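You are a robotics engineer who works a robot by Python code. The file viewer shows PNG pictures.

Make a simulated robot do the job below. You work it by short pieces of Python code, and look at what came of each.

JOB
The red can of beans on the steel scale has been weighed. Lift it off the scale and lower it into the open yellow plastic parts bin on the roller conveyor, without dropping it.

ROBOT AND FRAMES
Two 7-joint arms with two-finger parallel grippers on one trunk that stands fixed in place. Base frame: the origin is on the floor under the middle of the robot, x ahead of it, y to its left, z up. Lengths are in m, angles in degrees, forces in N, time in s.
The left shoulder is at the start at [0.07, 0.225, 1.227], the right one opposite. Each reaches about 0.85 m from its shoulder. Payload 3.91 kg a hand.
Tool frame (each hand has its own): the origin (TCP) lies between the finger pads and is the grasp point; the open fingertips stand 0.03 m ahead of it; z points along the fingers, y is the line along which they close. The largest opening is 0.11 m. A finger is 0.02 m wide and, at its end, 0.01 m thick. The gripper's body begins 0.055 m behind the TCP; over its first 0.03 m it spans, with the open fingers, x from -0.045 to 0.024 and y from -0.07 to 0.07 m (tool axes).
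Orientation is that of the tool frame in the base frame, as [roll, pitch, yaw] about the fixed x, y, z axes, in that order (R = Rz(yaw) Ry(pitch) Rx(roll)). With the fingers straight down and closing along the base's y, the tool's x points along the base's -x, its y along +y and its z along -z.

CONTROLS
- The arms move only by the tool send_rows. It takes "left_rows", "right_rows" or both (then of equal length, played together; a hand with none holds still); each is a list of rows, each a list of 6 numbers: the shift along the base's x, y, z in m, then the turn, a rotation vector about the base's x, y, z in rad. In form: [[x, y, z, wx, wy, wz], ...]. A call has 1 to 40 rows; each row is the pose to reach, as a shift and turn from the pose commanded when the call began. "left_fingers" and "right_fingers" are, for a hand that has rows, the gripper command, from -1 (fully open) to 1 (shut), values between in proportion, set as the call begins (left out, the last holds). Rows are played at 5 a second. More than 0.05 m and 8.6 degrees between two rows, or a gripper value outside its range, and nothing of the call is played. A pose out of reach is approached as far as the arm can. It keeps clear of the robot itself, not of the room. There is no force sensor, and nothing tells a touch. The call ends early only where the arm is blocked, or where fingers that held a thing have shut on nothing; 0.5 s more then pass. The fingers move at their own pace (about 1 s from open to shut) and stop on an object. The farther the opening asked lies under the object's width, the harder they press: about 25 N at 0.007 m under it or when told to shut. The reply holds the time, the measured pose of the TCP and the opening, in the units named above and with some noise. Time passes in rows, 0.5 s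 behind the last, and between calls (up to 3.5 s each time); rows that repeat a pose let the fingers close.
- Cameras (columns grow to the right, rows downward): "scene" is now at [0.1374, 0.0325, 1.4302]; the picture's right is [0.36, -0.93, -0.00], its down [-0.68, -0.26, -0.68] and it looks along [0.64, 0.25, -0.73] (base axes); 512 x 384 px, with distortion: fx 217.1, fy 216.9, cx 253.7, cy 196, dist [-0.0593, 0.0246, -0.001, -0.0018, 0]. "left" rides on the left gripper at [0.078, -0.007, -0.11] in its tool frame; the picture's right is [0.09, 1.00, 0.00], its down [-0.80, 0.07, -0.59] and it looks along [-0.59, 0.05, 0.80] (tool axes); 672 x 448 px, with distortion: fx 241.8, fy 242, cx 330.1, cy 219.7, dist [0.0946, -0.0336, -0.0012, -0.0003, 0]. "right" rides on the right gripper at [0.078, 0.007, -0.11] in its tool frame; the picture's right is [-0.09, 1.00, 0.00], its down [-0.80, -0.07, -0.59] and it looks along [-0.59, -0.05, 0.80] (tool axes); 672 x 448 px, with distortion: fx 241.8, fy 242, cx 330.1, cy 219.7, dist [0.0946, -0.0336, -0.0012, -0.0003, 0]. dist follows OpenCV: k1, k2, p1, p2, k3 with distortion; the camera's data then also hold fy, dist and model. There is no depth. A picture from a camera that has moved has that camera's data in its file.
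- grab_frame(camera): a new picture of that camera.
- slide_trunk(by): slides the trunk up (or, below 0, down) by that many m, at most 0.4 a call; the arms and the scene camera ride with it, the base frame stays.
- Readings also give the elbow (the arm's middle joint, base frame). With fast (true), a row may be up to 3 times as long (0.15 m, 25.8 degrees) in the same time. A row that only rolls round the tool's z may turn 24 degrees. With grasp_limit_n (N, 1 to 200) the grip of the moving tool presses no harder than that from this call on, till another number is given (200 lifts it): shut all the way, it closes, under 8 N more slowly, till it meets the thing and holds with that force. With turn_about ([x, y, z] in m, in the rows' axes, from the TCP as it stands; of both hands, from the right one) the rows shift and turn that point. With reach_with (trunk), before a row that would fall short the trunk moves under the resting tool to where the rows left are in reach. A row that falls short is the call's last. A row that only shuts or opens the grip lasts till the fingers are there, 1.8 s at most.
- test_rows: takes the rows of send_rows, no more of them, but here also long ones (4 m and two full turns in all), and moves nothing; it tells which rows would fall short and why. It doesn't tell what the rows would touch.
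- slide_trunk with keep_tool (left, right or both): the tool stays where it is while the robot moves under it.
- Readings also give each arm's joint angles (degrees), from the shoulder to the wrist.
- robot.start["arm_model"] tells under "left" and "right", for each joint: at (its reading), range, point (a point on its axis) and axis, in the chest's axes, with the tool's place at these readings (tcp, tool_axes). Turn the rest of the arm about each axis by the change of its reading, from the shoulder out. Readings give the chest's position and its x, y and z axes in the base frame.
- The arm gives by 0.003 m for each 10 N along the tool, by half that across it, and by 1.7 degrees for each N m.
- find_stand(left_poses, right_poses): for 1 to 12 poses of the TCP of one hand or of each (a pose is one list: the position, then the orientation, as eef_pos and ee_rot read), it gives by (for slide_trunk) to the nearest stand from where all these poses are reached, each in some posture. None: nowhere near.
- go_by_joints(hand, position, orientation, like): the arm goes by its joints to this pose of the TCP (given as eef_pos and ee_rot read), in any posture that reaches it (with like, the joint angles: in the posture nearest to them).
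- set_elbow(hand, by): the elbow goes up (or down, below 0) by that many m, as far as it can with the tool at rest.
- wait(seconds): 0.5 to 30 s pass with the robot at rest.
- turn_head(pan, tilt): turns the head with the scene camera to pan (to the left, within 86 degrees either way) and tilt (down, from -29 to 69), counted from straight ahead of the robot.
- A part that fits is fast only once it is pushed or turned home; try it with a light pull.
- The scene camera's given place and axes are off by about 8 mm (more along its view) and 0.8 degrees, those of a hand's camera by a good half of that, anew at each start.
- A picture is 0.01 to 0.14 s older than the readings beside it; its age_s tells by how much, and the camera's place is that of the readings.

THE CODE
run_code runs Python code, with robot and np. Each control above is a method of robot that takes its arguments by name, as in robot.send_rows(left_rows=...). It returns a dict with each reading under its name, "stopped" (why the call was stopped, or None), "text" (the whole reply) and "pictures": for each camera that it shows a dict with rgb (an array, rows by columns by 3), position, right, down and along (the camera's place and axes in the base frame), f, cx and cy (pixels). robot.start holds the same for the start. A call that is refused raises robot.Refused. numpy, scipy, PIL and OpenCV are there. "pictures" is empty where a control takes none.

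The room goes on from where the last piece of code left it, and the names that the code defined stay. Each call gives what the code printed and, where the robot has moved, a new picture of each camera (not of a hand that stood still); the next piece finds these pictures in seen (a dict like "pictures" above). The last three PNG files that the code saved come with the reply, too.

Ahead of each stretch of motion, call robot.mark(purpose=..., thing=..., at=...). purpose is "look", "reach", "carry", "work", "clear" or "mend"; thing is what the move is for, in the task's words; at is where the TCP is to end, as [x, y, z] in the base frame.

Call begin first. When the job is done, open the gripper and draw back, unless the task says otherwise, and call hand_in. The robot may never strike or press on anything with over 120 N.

Request:
begin()

```text
The code runs in /workdir/runs/start0.
clock: 0.0
left_eef_pos: [0.5068, 0.3468, 1.195]
left_ee_rot: [-180.0, 0.0, 179.9]
left_grip_width: 0.1098
left_joint angles: [-28.0, 146.1, 30.1, 83.6, -83.0, 48.2, 115.8]
left_elbow: [0.2026, 0.3876, 1.4421]
right_eef_pos: [0.4942, -0.131, 1.1024]
right_ee_rot: [-179.9, 0.0, -179.9]
right_grip_width: 0.1098
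right_joint angles: [124.6, 28.5, -111.3, 95.5, -83.7, 29.3, 153.0]
right_elbow: [0.3004, -0.3542, 1.3757]
trunk travel left (down, up): [-0.722, 0.218]
chest position: [0.0043, 0.001, 1.2264]
chest axes: [[1.0, 0.0, -0.0043], [0.0, 1.0, -0.0007], [0.0043, 0.0007, 1.0]]
head pan, tilt: [21.2, 46.7]
at 0 s; pictures: scene, right, left
```

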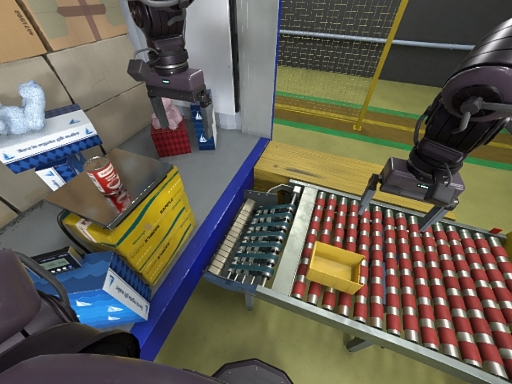

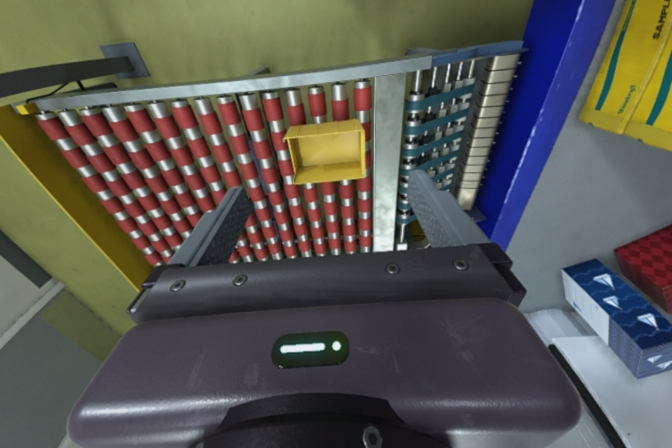

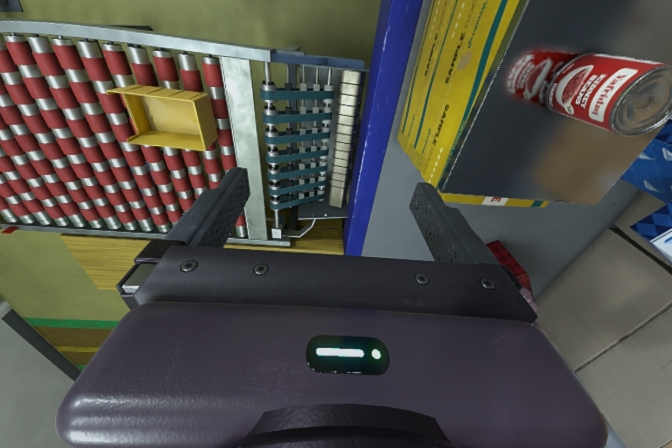

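```python
import cv2, numpy as np
from PIL import Image
S=robot.start
print(S.keys())
P0=S['pictures']
for k,p in P0.items():
    print(k,{a:(b if a!='rgb' else b.shape) for a,b in p.items()})
    Image.fromarray(p['rgb']).resize((p['rgb'].shape[1]*2,p['rgb'].shape[0]*2),Image.LANCZOS).save(k+'0.png')
print(S['arm_model'])
```

```text
dict_keys(['stopped', 'text', 'clock', 'left_eef_pos', 'left_ee_rot', 'left_grip_width', 'left_joint angles', 'left_elbow', 'right_eef_pos', 'right_ee_rot', 'right_grip_width', 'right_joint angles', 'right_elbow', 'trunk travel left (down, up)', 'chest position', 'chest axes', 'head pan, tilt', 'pictures', 'arm_model'])
scene {'position': array([0.1374, 0.0325, 1.4302]), 'right': array([ 3.615e-01, -9.324e-01, -9.000e-04]), 'down': array([-0.6812, -0.2635, -0.683 ]), 'along': array([ 0.6366,  0.2476, -0.7304]), 'f': 217.1, 'cx': 253.7, 'cy': 196.0, 'fy': 216.9, 'dist': array([-0.0593,  0.0246, -0.001 , -0.0018,  0.    ]), 'model': 'radial', 'age_s': 0.11, 'rgb': (384, 512, 3)}
right {'position': array([ 0.4157, -0.1248,  1.2121]), 'right': array([ 8.890e-02,  9.961e-01, -8.000e-04]), 'down': array([ 0.8009, -0.071 ,  0.5946]), 'along': array([ 0.5921, -0.0535, -0.804 ]), 'f': 241.8, 'cx': 330.1, 'cy': 219.7, 'fy': 242.0, 'dist': array([ 0.0946, -0.0336, -0.0012, -0.0003,  0.    ]), 'model': 'radial', 'age_s': 0.13, 'rgb': (448, 672, 3)}
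left {'position': array([0.4301, 0.3401, 1.3036]), 'right': array([-8.630e-02,  9.962e-01,  3.000e-04]), 'down': array([0.8013, 0.0693, 0.5942]), 'along': array([ 0.5919,  0.0516, -0.8043]), 'f': 241.8, 'cx': 330.1, 'cy': 219.7, 'fy': 242.0, 'dist': array([ 0.0946, -0.0336, -0.0012, -0.0003,  0.    ]), 'model': 'radial', 'age_s': 0.124, 'rgb': (448, 672, 3)}
{'left': {'at': [-27.99, 146.11, 30.05, 83.63, -83.04, 48.15, 115.83], 'range': [[-66.0, 170.0], [-23.0, 147.0], [-147.0, 147.0], [2.0, 144.0], [-84.0, 84.0], [-115.0, 115.0], [-172.0, 172.0]], 'point': [[0.0648, 0.1541, 0.0006], [0.0648, 0.2241, 0.0006], [0.0995, 0.2743, 0.0668], [0.1986, 0.383, 0.218], [0.4703, 0.2948, 0.212], [0.4951, 0.3452, 0.1622], [0.4955, 0.3452, 0.1072]], 'axis': [[0.0, -1.0, -0.0007], [0.8851, 0.0003, -0.4655], [-0.3864, -0.5571, -0.7351], [0.2186, 0.719, -0.6598], [-0.2846, -0.5997, -0.7479], [-0.9, 0.4358, -0.0069], [-0.0082, -0.001, 1.0]], 'slides': [False, False, False, False, False, False, False], 'tcp': [0.4966, 0.3454, -0.0278], 'tool_axes': [[-1.0, 0.0002, -0.0082], [0.0002, 1.0, 0.001], [0.0082, 0.001, -1.0]]}, 'right': {'at': [124.58, 28.49, -111.27, 95.49, -83.75, 29.3, 152.97], 'range': [[-66.0, 170.0], [-23.0, 147.0], [-147.0, 147.0], [2.0, 144.0], [-84.0, 84.0], [-115.0, 115.0], [-172.0, 172.0]], 'point': [[0.0648, -0.1559, 0.0004], [0.0648, -0.2259, 0.0003], [0.1297, -0.2688, 0.0455], [0.2927, -0.3527, 0.1499], [0.4507, -0.1152, 0.1338], [0.4839, -0.1319, 0.0687], [0.4843, -0.1319, 0.0137]], 'axis': [[0.0, -1.0, -0.0007], [0.571, 0.0006, -0.8209], [0.7215, -0.4774, 0.5015], [-0.3901, 0.3182, 0.864], [0.773, -0.3968, 0.4951], [0.4549, 0.8906, 0.0035], [0.0074, 0.0002, -1.0]], 'slides': [False, False, False, False, False, False, False], 'tcp': [0.4853, -0.1319, -0.1213], 'tool_axes':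 [[-1.0, 0.0006, -0.0074], [0.0006, 1.0, 0.0002], [0.0074, 0.0002, -1.0]]}}
at 0 s; pictures: scene0.png, right0.png, left0.png
```

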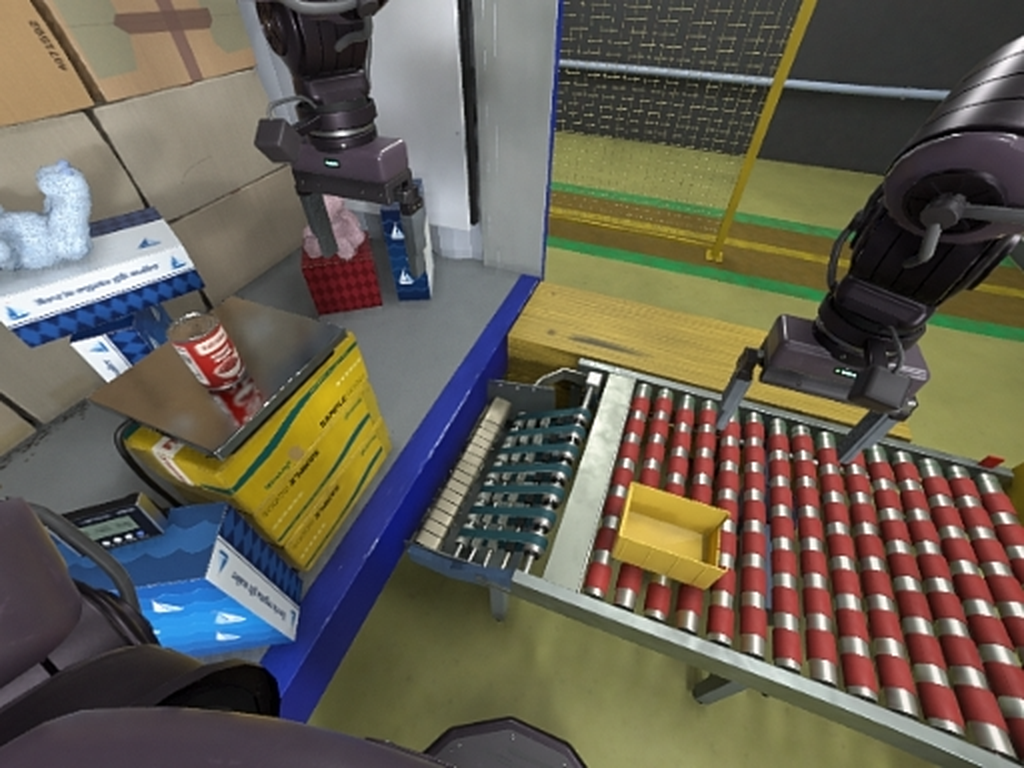

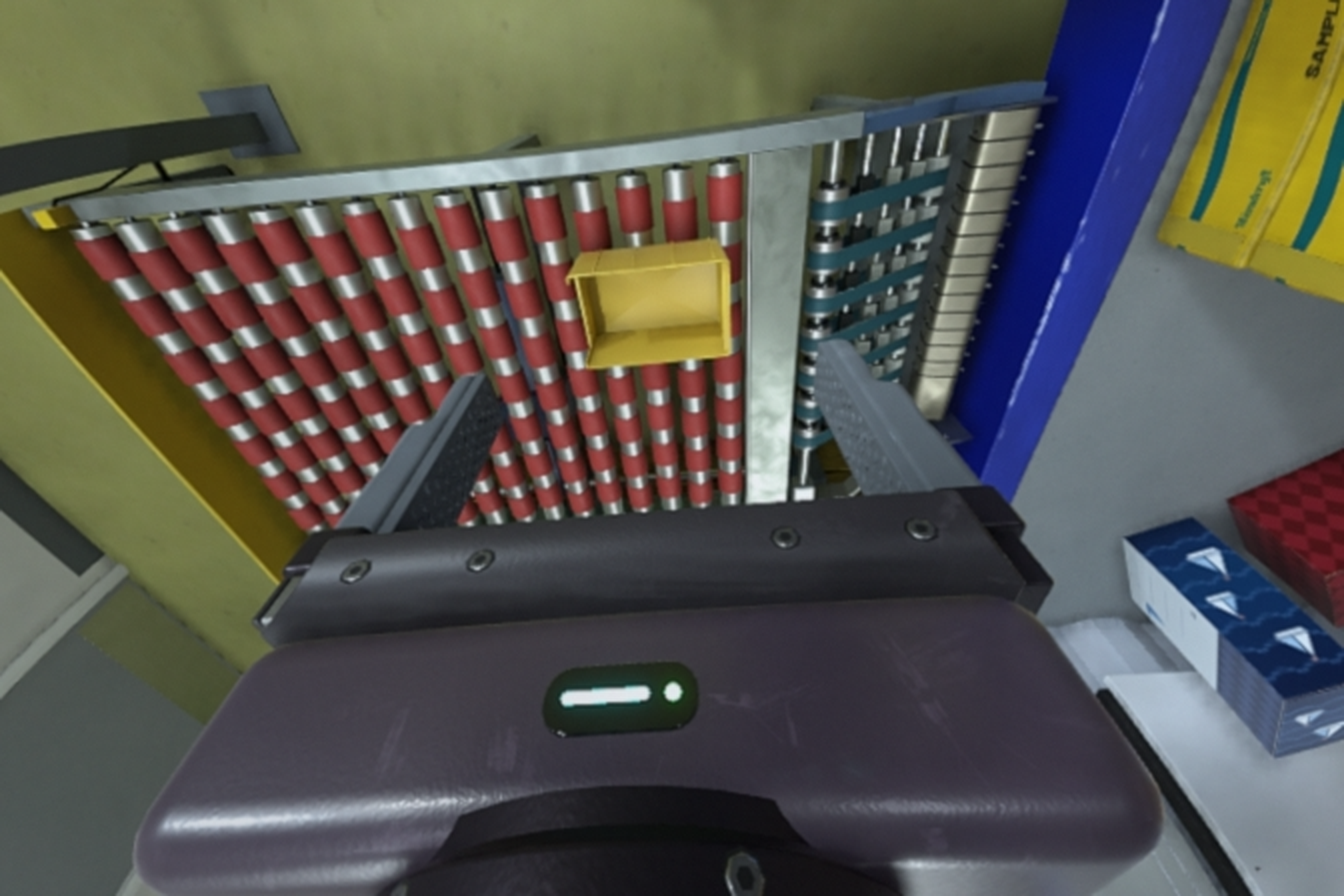

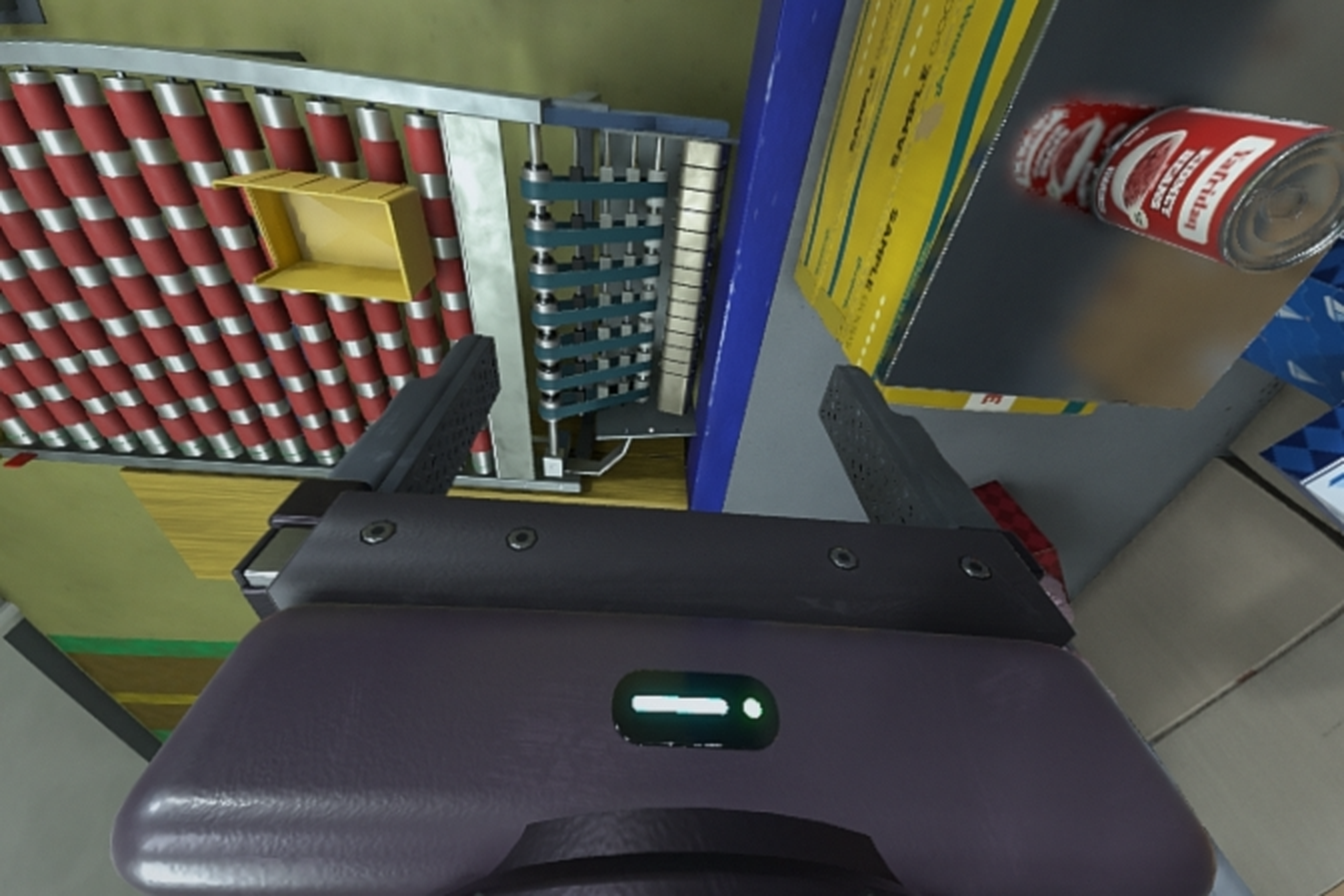

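```python
from PIL import ImageDraw
def K(p): return np.array([[p['f'],0,p['cx']],[0,p['fy'],p['cy']],[0,0,1.]])
def Rc(p):
    R=np.array([p['right'],p['down'],p['along']]).T
    u,s,vt=np.linalg.svd(R); return u@vt
def ray(p,uv):
    x=cv2.undistortPointsIter(np.array([[uv]],float),K(p),np.array(p['dist'],float),None,None,(cv2.TERM_CRITERIA_COUNT|cv2.TERM_CRITERIA_EPS,100,1e-9))[0,0]
    d=Rc(p)@np.array([x[0],x[1],1.]); return np.array(p['position']),d/np.linalg.norm(d)
def proj(p,X):
    X=np.atleast_2d(np.array(X,float)); Xc=(X-p['position'])@Rc(p)
    uv,_=cv2.projectPoints(Xc,np.zeros(3),np.zeros(3),K(p),np.array(p['dist'],float)); return uv[:,0]
def tri(obs):
    A=np.zeros((3,3));b=np.zeros(3)
    for p,uv in obs:
        o,d=ray(p,uv);M=np.eye(3)-np.outer(d,d);A+=M;b+=M@o
    X=np.linalg.solve(A,b)
    return X,[np.round(proj(p,X)[0]-uv,1) for p,uv in obs]
def onz(p,uv,z):
    o,d=ray(p,uv);return o+d*(z-o[2])/d[2]
def crop(p,box,s,name,step=10,pts=None,lines=None):
    x0,y0,x1,y1=box
    im=Image.fromarray(p['rgb']).crop(box).resize(((x1-x0)*s,(y1-y0)*s),Image.BICUBIC)
    d=ImageDraw.Draw(im)
    f=lambda u,v:((u-x0+.5)*s,(v-y0+.5)*s)
    for x in range((x0//step+1)*step,x1,step):
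        d.line([f(x,y0),f(x,y0+1)],fill='white');d.text(f(x-1,y0+1),str(x),fill='cyan')
        for y in range((y0//step+1)*step,y1,step):
            a,b=f(x,y); d.ellipse([a-1,b-1,a+1,b+1],fill='cyan')
    for y in range((y0//step+1)*step,y1,step):
        d.text(f(x0,y-.5),str(y),fill='cyan')
    if pts is not None:
        for u,v in pts:
            a,b=f(u,v); d.ellipse([a-2,b-2,a+2,b+2],fill='lime')
    if lines is not None:
        for L in lines:
            d.line([f(u,v) for u,v in L],fill='lime')
    im.save(name)
crop(P0['scene'],(60,130,160,230),9,'a.png')
crop(P0['left'],(530,30,672,150),8,'b.png')
```

```text
at 0 s; pictures: a.png, b.png
```

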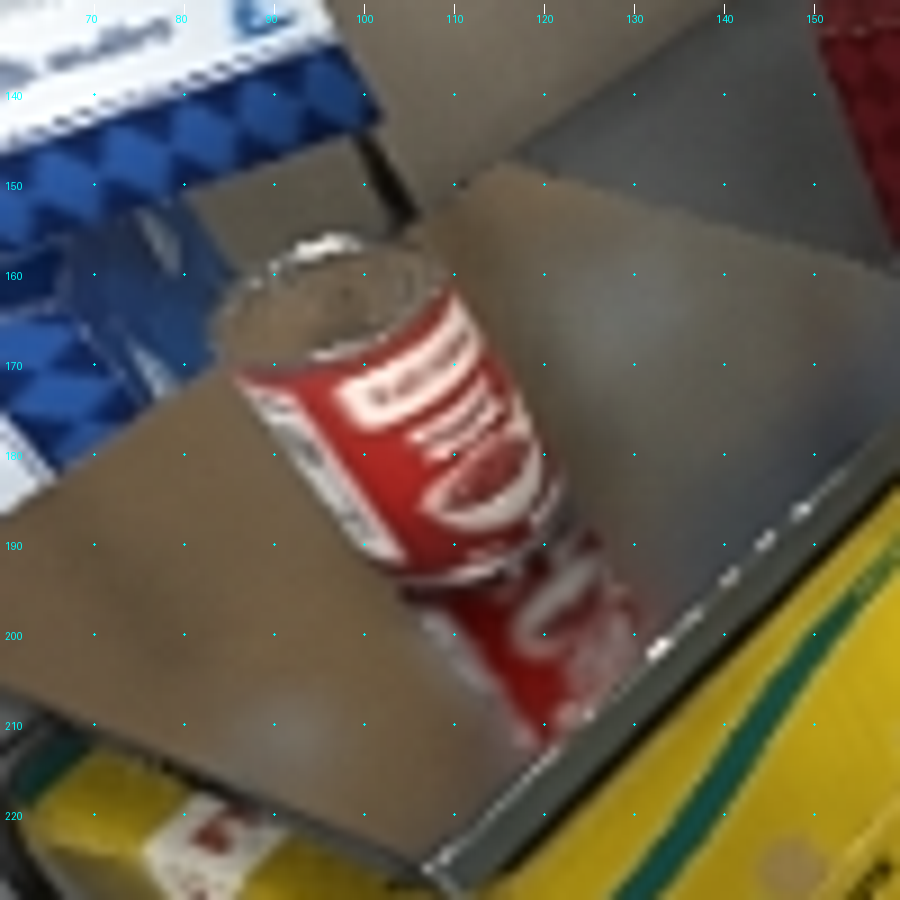

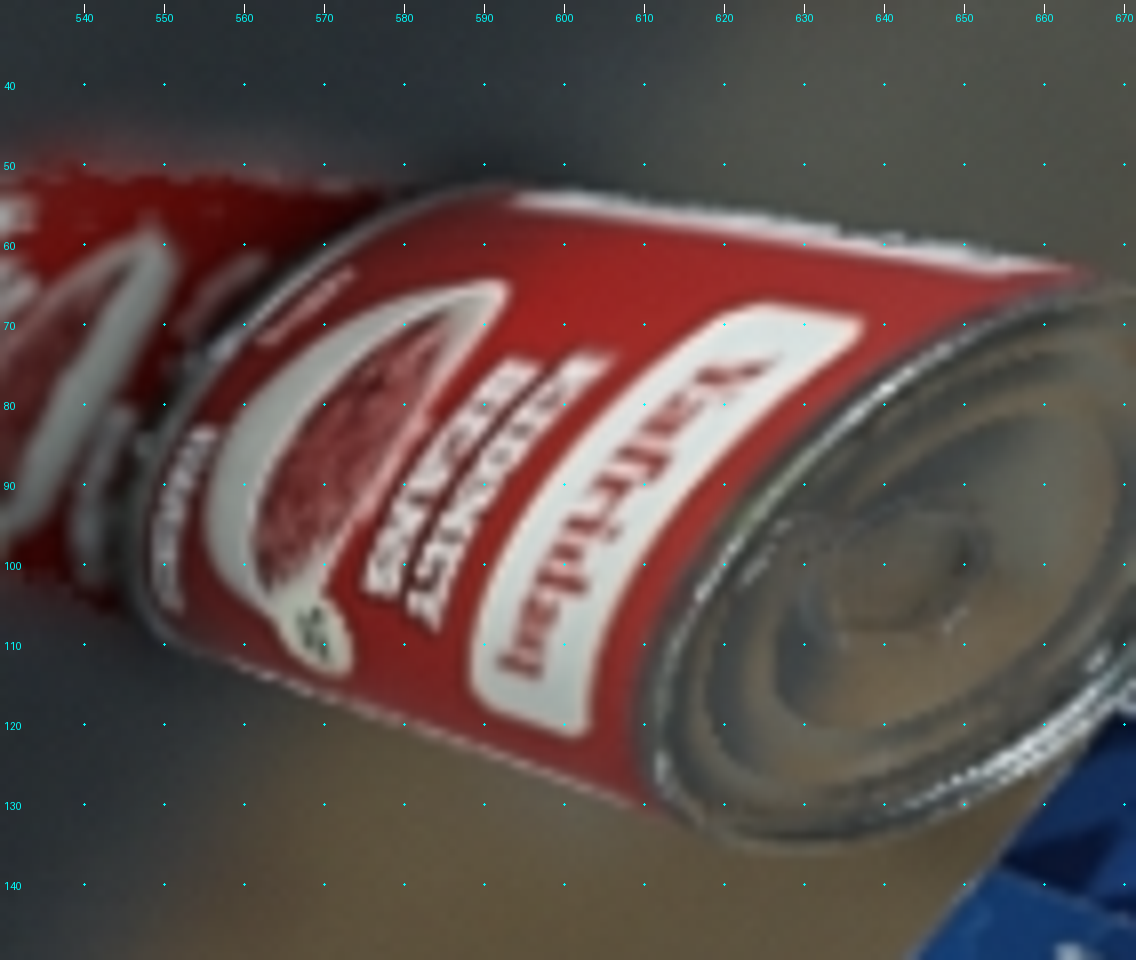

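```python
crop(P0['scene'],(295,230,380,305),12,'a.png')
crop(P0['left'],(95,70,230,165),8,'b.png')
crop(P0['right'],(272,108,380,196),10,'c.png')
```

```text
at 0 s; pictures: a.png, b.png, c.png
```

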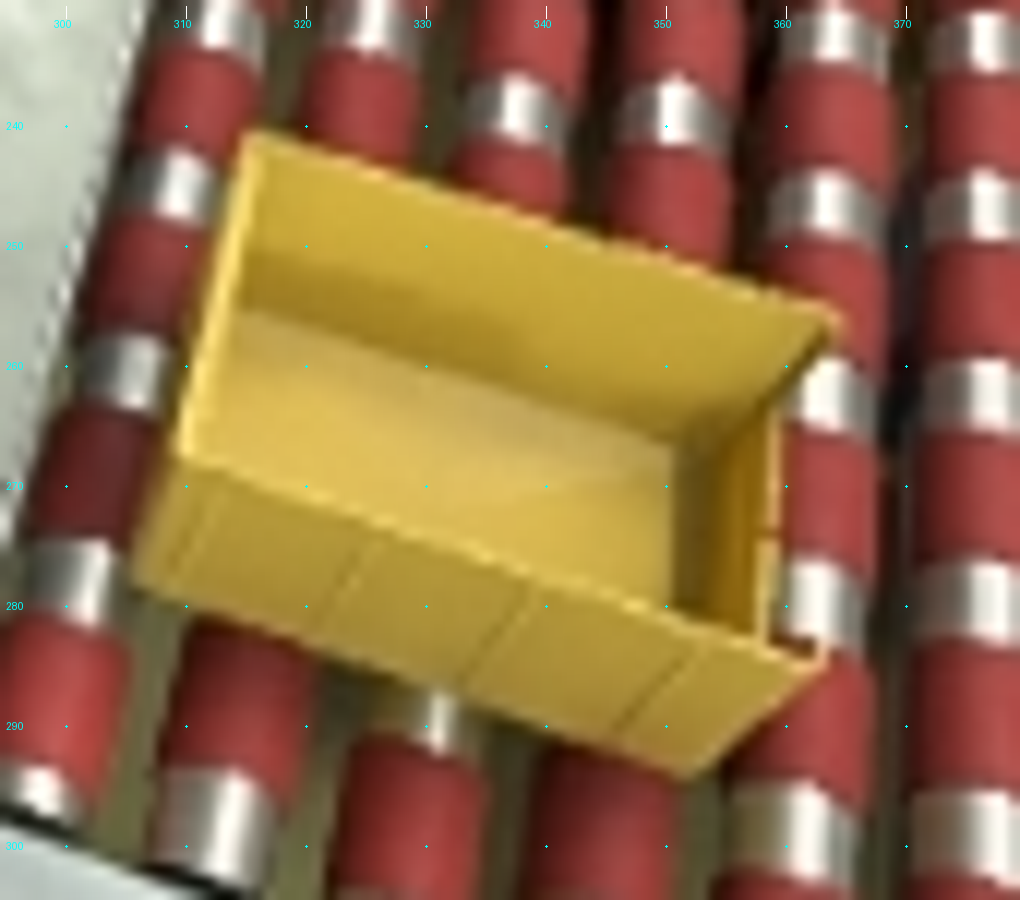

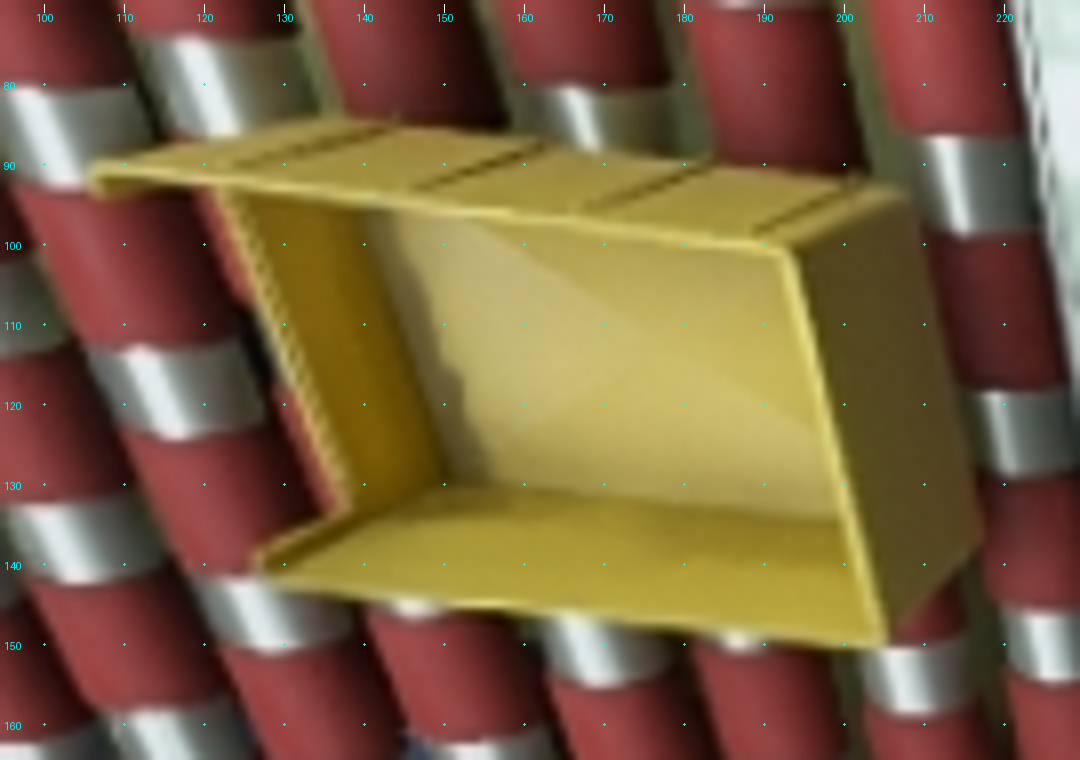

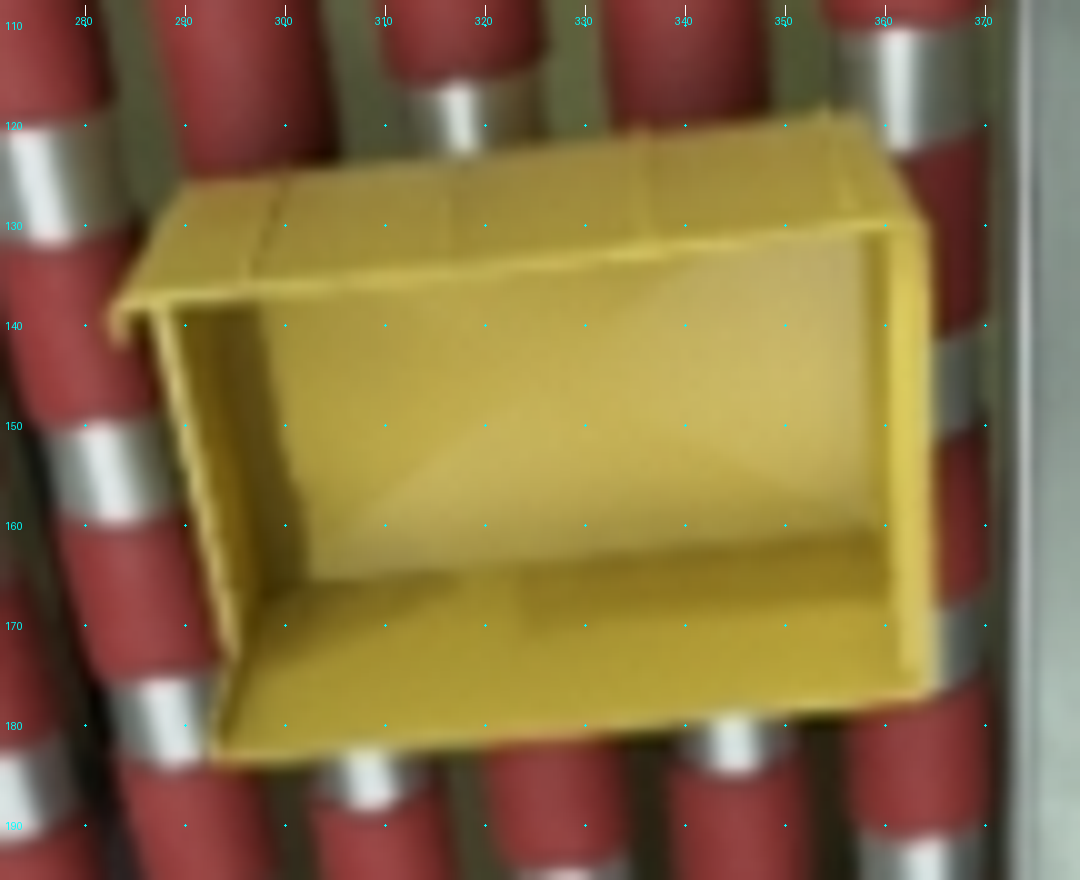

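```python
np.set_printoptions(precision=4,suppress=True)
s,l,r=P0['scene'],P0['left'],P0['right']
C={'near-left top':[(s,(309.3,267.8)),(l,(193.3,100)),(r,(364,129.5))],
'far-left top':[(s,(315,240.5)),(l,(205,150)),(r,(364.5,177))],
'far-right top':[(s,(364.5,255.3)),(l,(126,140.5)),(r,(293,184))],
'near-right top':[(s,(363.3,285.3)),(l,(105.5,90.3)),(r,(282.5,137.8))],
'near-left bot':[(s,(305.3,278)),(l,(207.5,93)),(r,(358,119.3))],
'near-right bot':[(s,(352,294.5)),(l,(134,84.3)),(r,(290,126))],
}
for k,o in C.items():
    print(k,*tri(o)); print('   LR',*tri(o[1:]))
print('lid',tri([(s,(96.5,162.7)),(l,(648,99))]))
print('lid',tri([(s,(97.5,162.7)),(l,(650,99))]))
print('label corner top',tri([(s,(97,172.5)),(l,(637.5,69.5))]))
print('label corner bot',tri([(s,(100,177.2)),(l,(623,67.5))]))
print('bowl tip',tri([(s,(106.3,186)),(l,(593,65))]))
print('scale far-right',tri([(s,(172.5,165.5)),(l,(442,192))]))
print('scale far-left',tri([(s,(115,147.5)),(l,(595,204))]))
```

```text
near-left top [ 0.6266 -0.0478  0.498 ] [array([ 0.1, -0.3]), array([0.2, 1.7]), array([-0. , -2.2])]
   LR [ 0.6267 -0.0476  0.4997] [array([0. , 1.9]), array([ 0.1, -1.9])]
far-left top [ 0.7721 -0.0459  0.5059] [array([0.3, 0. ]), array([0.1, 1.2]), array([ 0.4, -1.3])]
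   LR [ 0.7725 -0.0467  0.5054] [array([-0.1,  1.2]), array([ 0.1, -1.2])]
far-right top [ 0.7669 -0.2761  0.5163] [array([-0.2, -0.1]), array([-0.4,  2.5]), array([-0.2, -2.5])]
   LR [ 0.7664 -0.2749  0.5175] [array([-0.3,  2.5]), array([ 0.1, -2.5])]
near-right top [ 0.6285 -0.2837  0.4991] [array([-0.1, -0.3]), array([0.3, 1.9]), array([-0.5, -2.2])]
   LR [ 0.6282 -0.2818  0.5023] [array([0.2, 2.1]), array([-0.1, -2. ])]
near-left bot [ 0.6289 -0.0527  0.3788] [array([ 0.5, -0.1]), array([0.4, 1.8]), array([ 0.5, -2.1])]
   LR [ 0.6293 -0.0539  0.3793] [array([0. , 1.9]), array([ 0.1, -1.9])]
near-right bot [ 0.6286 -0.2771  0.3803] [array([ 0.3, -0.6]), array([0.7, 1.5]), array([-0.4, -2.3])]
   LR [ 0.6287 -0.2754  0.386 ] [array([0.2, 1.9]), array([-0.1, -1.8])]
lid (array([0.4589, 0.6878, 1.0085]), [array([1.5, 0.6]), array([ 6. , -0.7])])
lid (array([0.4592, 0.6857, 1.0099]), [array([0.9, 0.4]), array([ 3.4, -0.4])])
label corner top (array([0.4346, 0.6702, 0.9931]), [array([1.4, 0.5]), array([ 5.3, -1. ])])
label corner bot (array([0.435 , 0.6729, 0.9725]), [array([1.2, 0.4]), array([ 4.5, -1. ])])
bowl tip (array([0.4365, 0.6735, 0.9317]), [array([1.3, 0.3]), array([ 4.3, -1.3])])
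scale far-right (array([0.6522, 0.5795, 0.8846]), [array([ 0.2, -0.1]), array([ 0.5, -0.3])])
scale far-left (array([0.6444, 0.8572, 0.9063]), [array([1.6, 0.5]), array([ 4.8, -0.1])])
at 0 s; pictures: none, as the robot has not moved
```

```python
from scipy.spatial.transform import Rotation as Rot
def Rt(e): return Rot.from_euler('xyz',e,degrees=True).as_matrix()
def avg(cam,n=6):
    fr=[robot.grab_frame(camera=cam)['pictures'][cam] for i in range(n)]
    p=dict(fr[0]); p['rgb']=np.clip(np.mean([f['rgb'].astype(float) for f in fr],0)+.5,0,255).astype(np.uint8)
    for k in ['position','right','down','along']: p[k]=np.mean([f[k] for f in fr],0)
    print(cam,np.std([f['position'] for f in fr],0),np.std([f['along'] for f in fr],0))
    return p
s1,l1,r1=avg('scene'),avg('left'),avg('right')
for p in (s1,l1,r1): print(p['position'],p['along'],p['right'])
st=robot.grab_frame(camera='scene'); print(st['text'])
def fingerlines(st,h,w=0.11):
    R=Rt(st[h+'_ee_rot']);t=np.array(st[h+'_eef_pos']);L=[]
    for sg in (1,-1):
        q=np.array([[.01,sg*w/2,.03],[-.01,sg*w/2,.03],[-.01,sg*(w/2+.01),.03],[.01,sg*(w/2+.01),.03],[.01,sg*w/2,.03],[.01,sg*w/2,-.055]])
        L.append(q@R.T+t)
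    q=np.array([[.024,.07,-.055],[.024,-.07,-.055],[-.045,-.07,-.055],[-.045,.07,-.055],[.024,.07,-.055]])
    L.append(q@R.T+t)
    return L
crop(l1,(100,140,560,340),3,'a.png',step=20,lines=[proj(l1,q) for q in fingerlines(S,'left')])
crop(r1,(100,140,560,340),3,'b.png',step=20,lines=[proj(r1,q) for q in fingerlines(S,'right')])
crop(s1,(110,30,490,250),4,'c.png',step=20,lines=[proj(s1,q) for q in fingerlines(S,'right')+fingerlines(S,'left')])
```

```text
scene [0. 0. 0.] [0. 0. 0.]
left [0. 0. 0.] [0. 0. 0.]
right [0. 0. 0.] [0. 0. 0.]
[0.1374 0.0325 1.4302] [ 0.6366  0.2476 -0.7304] [ 0.3615 -0.9324 -0.0009]
[0.4301 0.3401 1.3036] [ 0.5919  0.0516 -0.8043] [-0.0863  0.9962  0.0003]
[ 0.4157 -0.1248  1.2121] [ 0.5921 -0.0535 -0.804 ] [ 0.0889  0.9961 -0.0008]
taken
at 0 s; pictures: a.png, b.png, c.png
```

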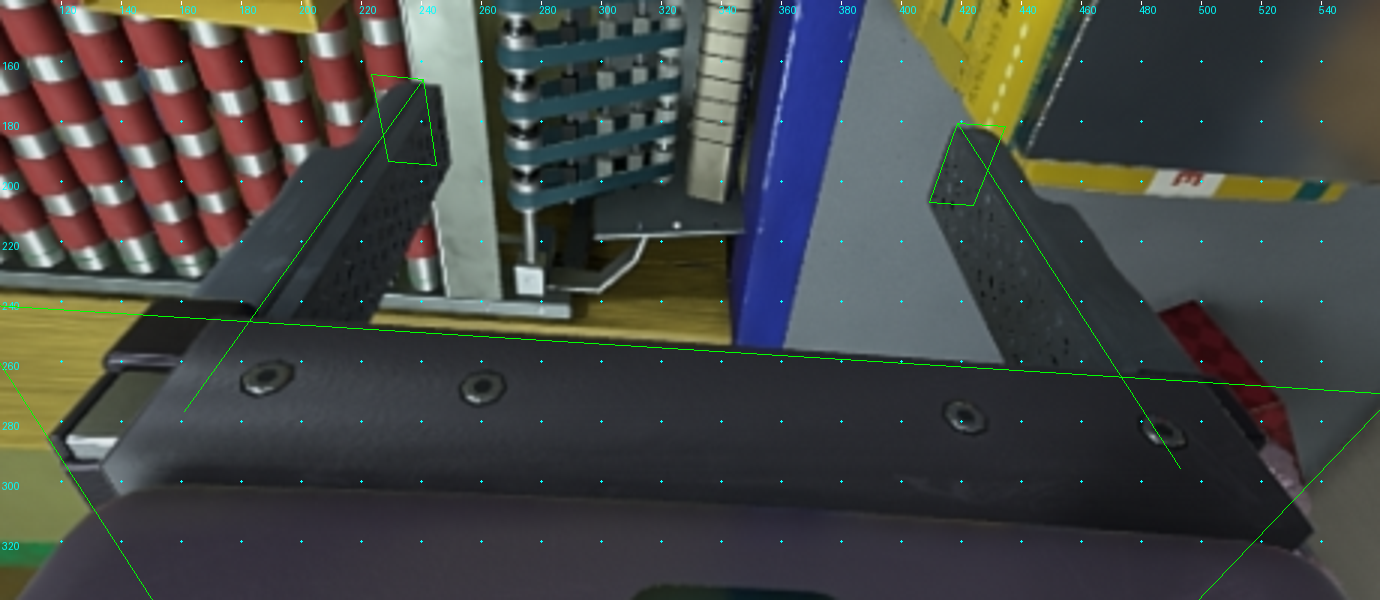

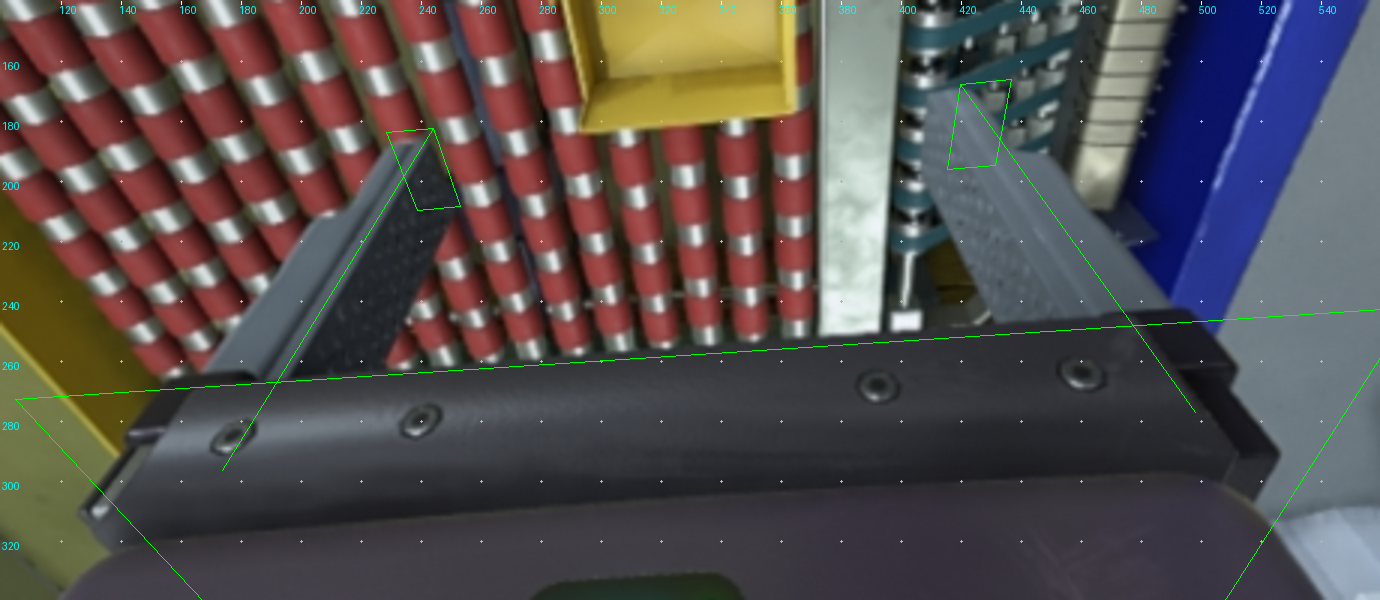

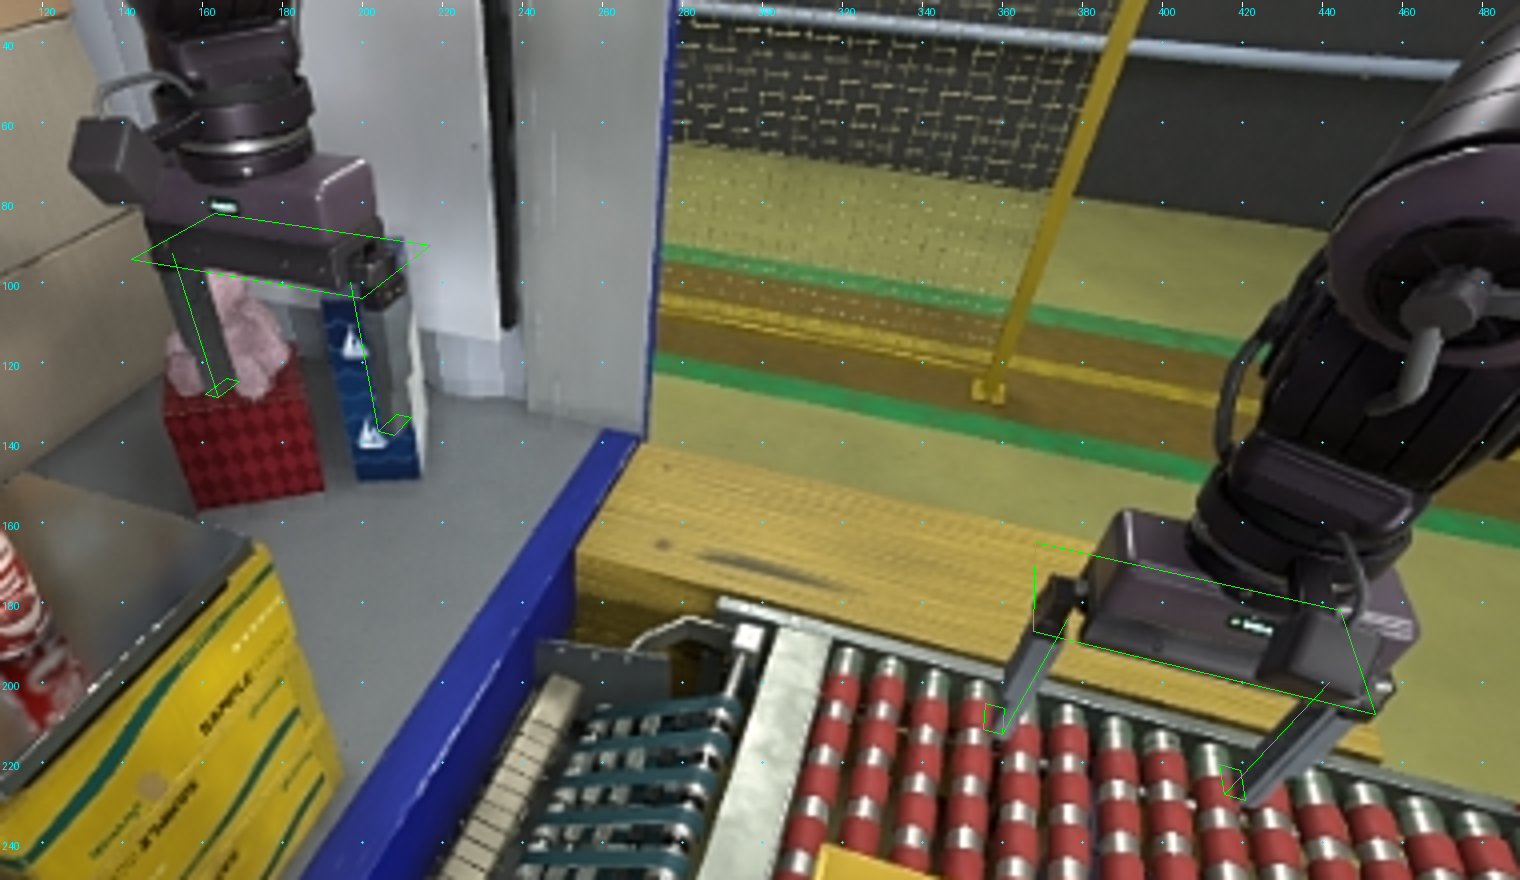

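```python
crop(l1,(380,0,672,320),4,'a.png',step=20)
crop(r1,(360,0,672,400),3,'b.png',step=20)
crop(s1,(0,60,330,384),4,'c.png',step=20)
```

```text
at 0 s; pictures: a.png, b.png, c.png
```

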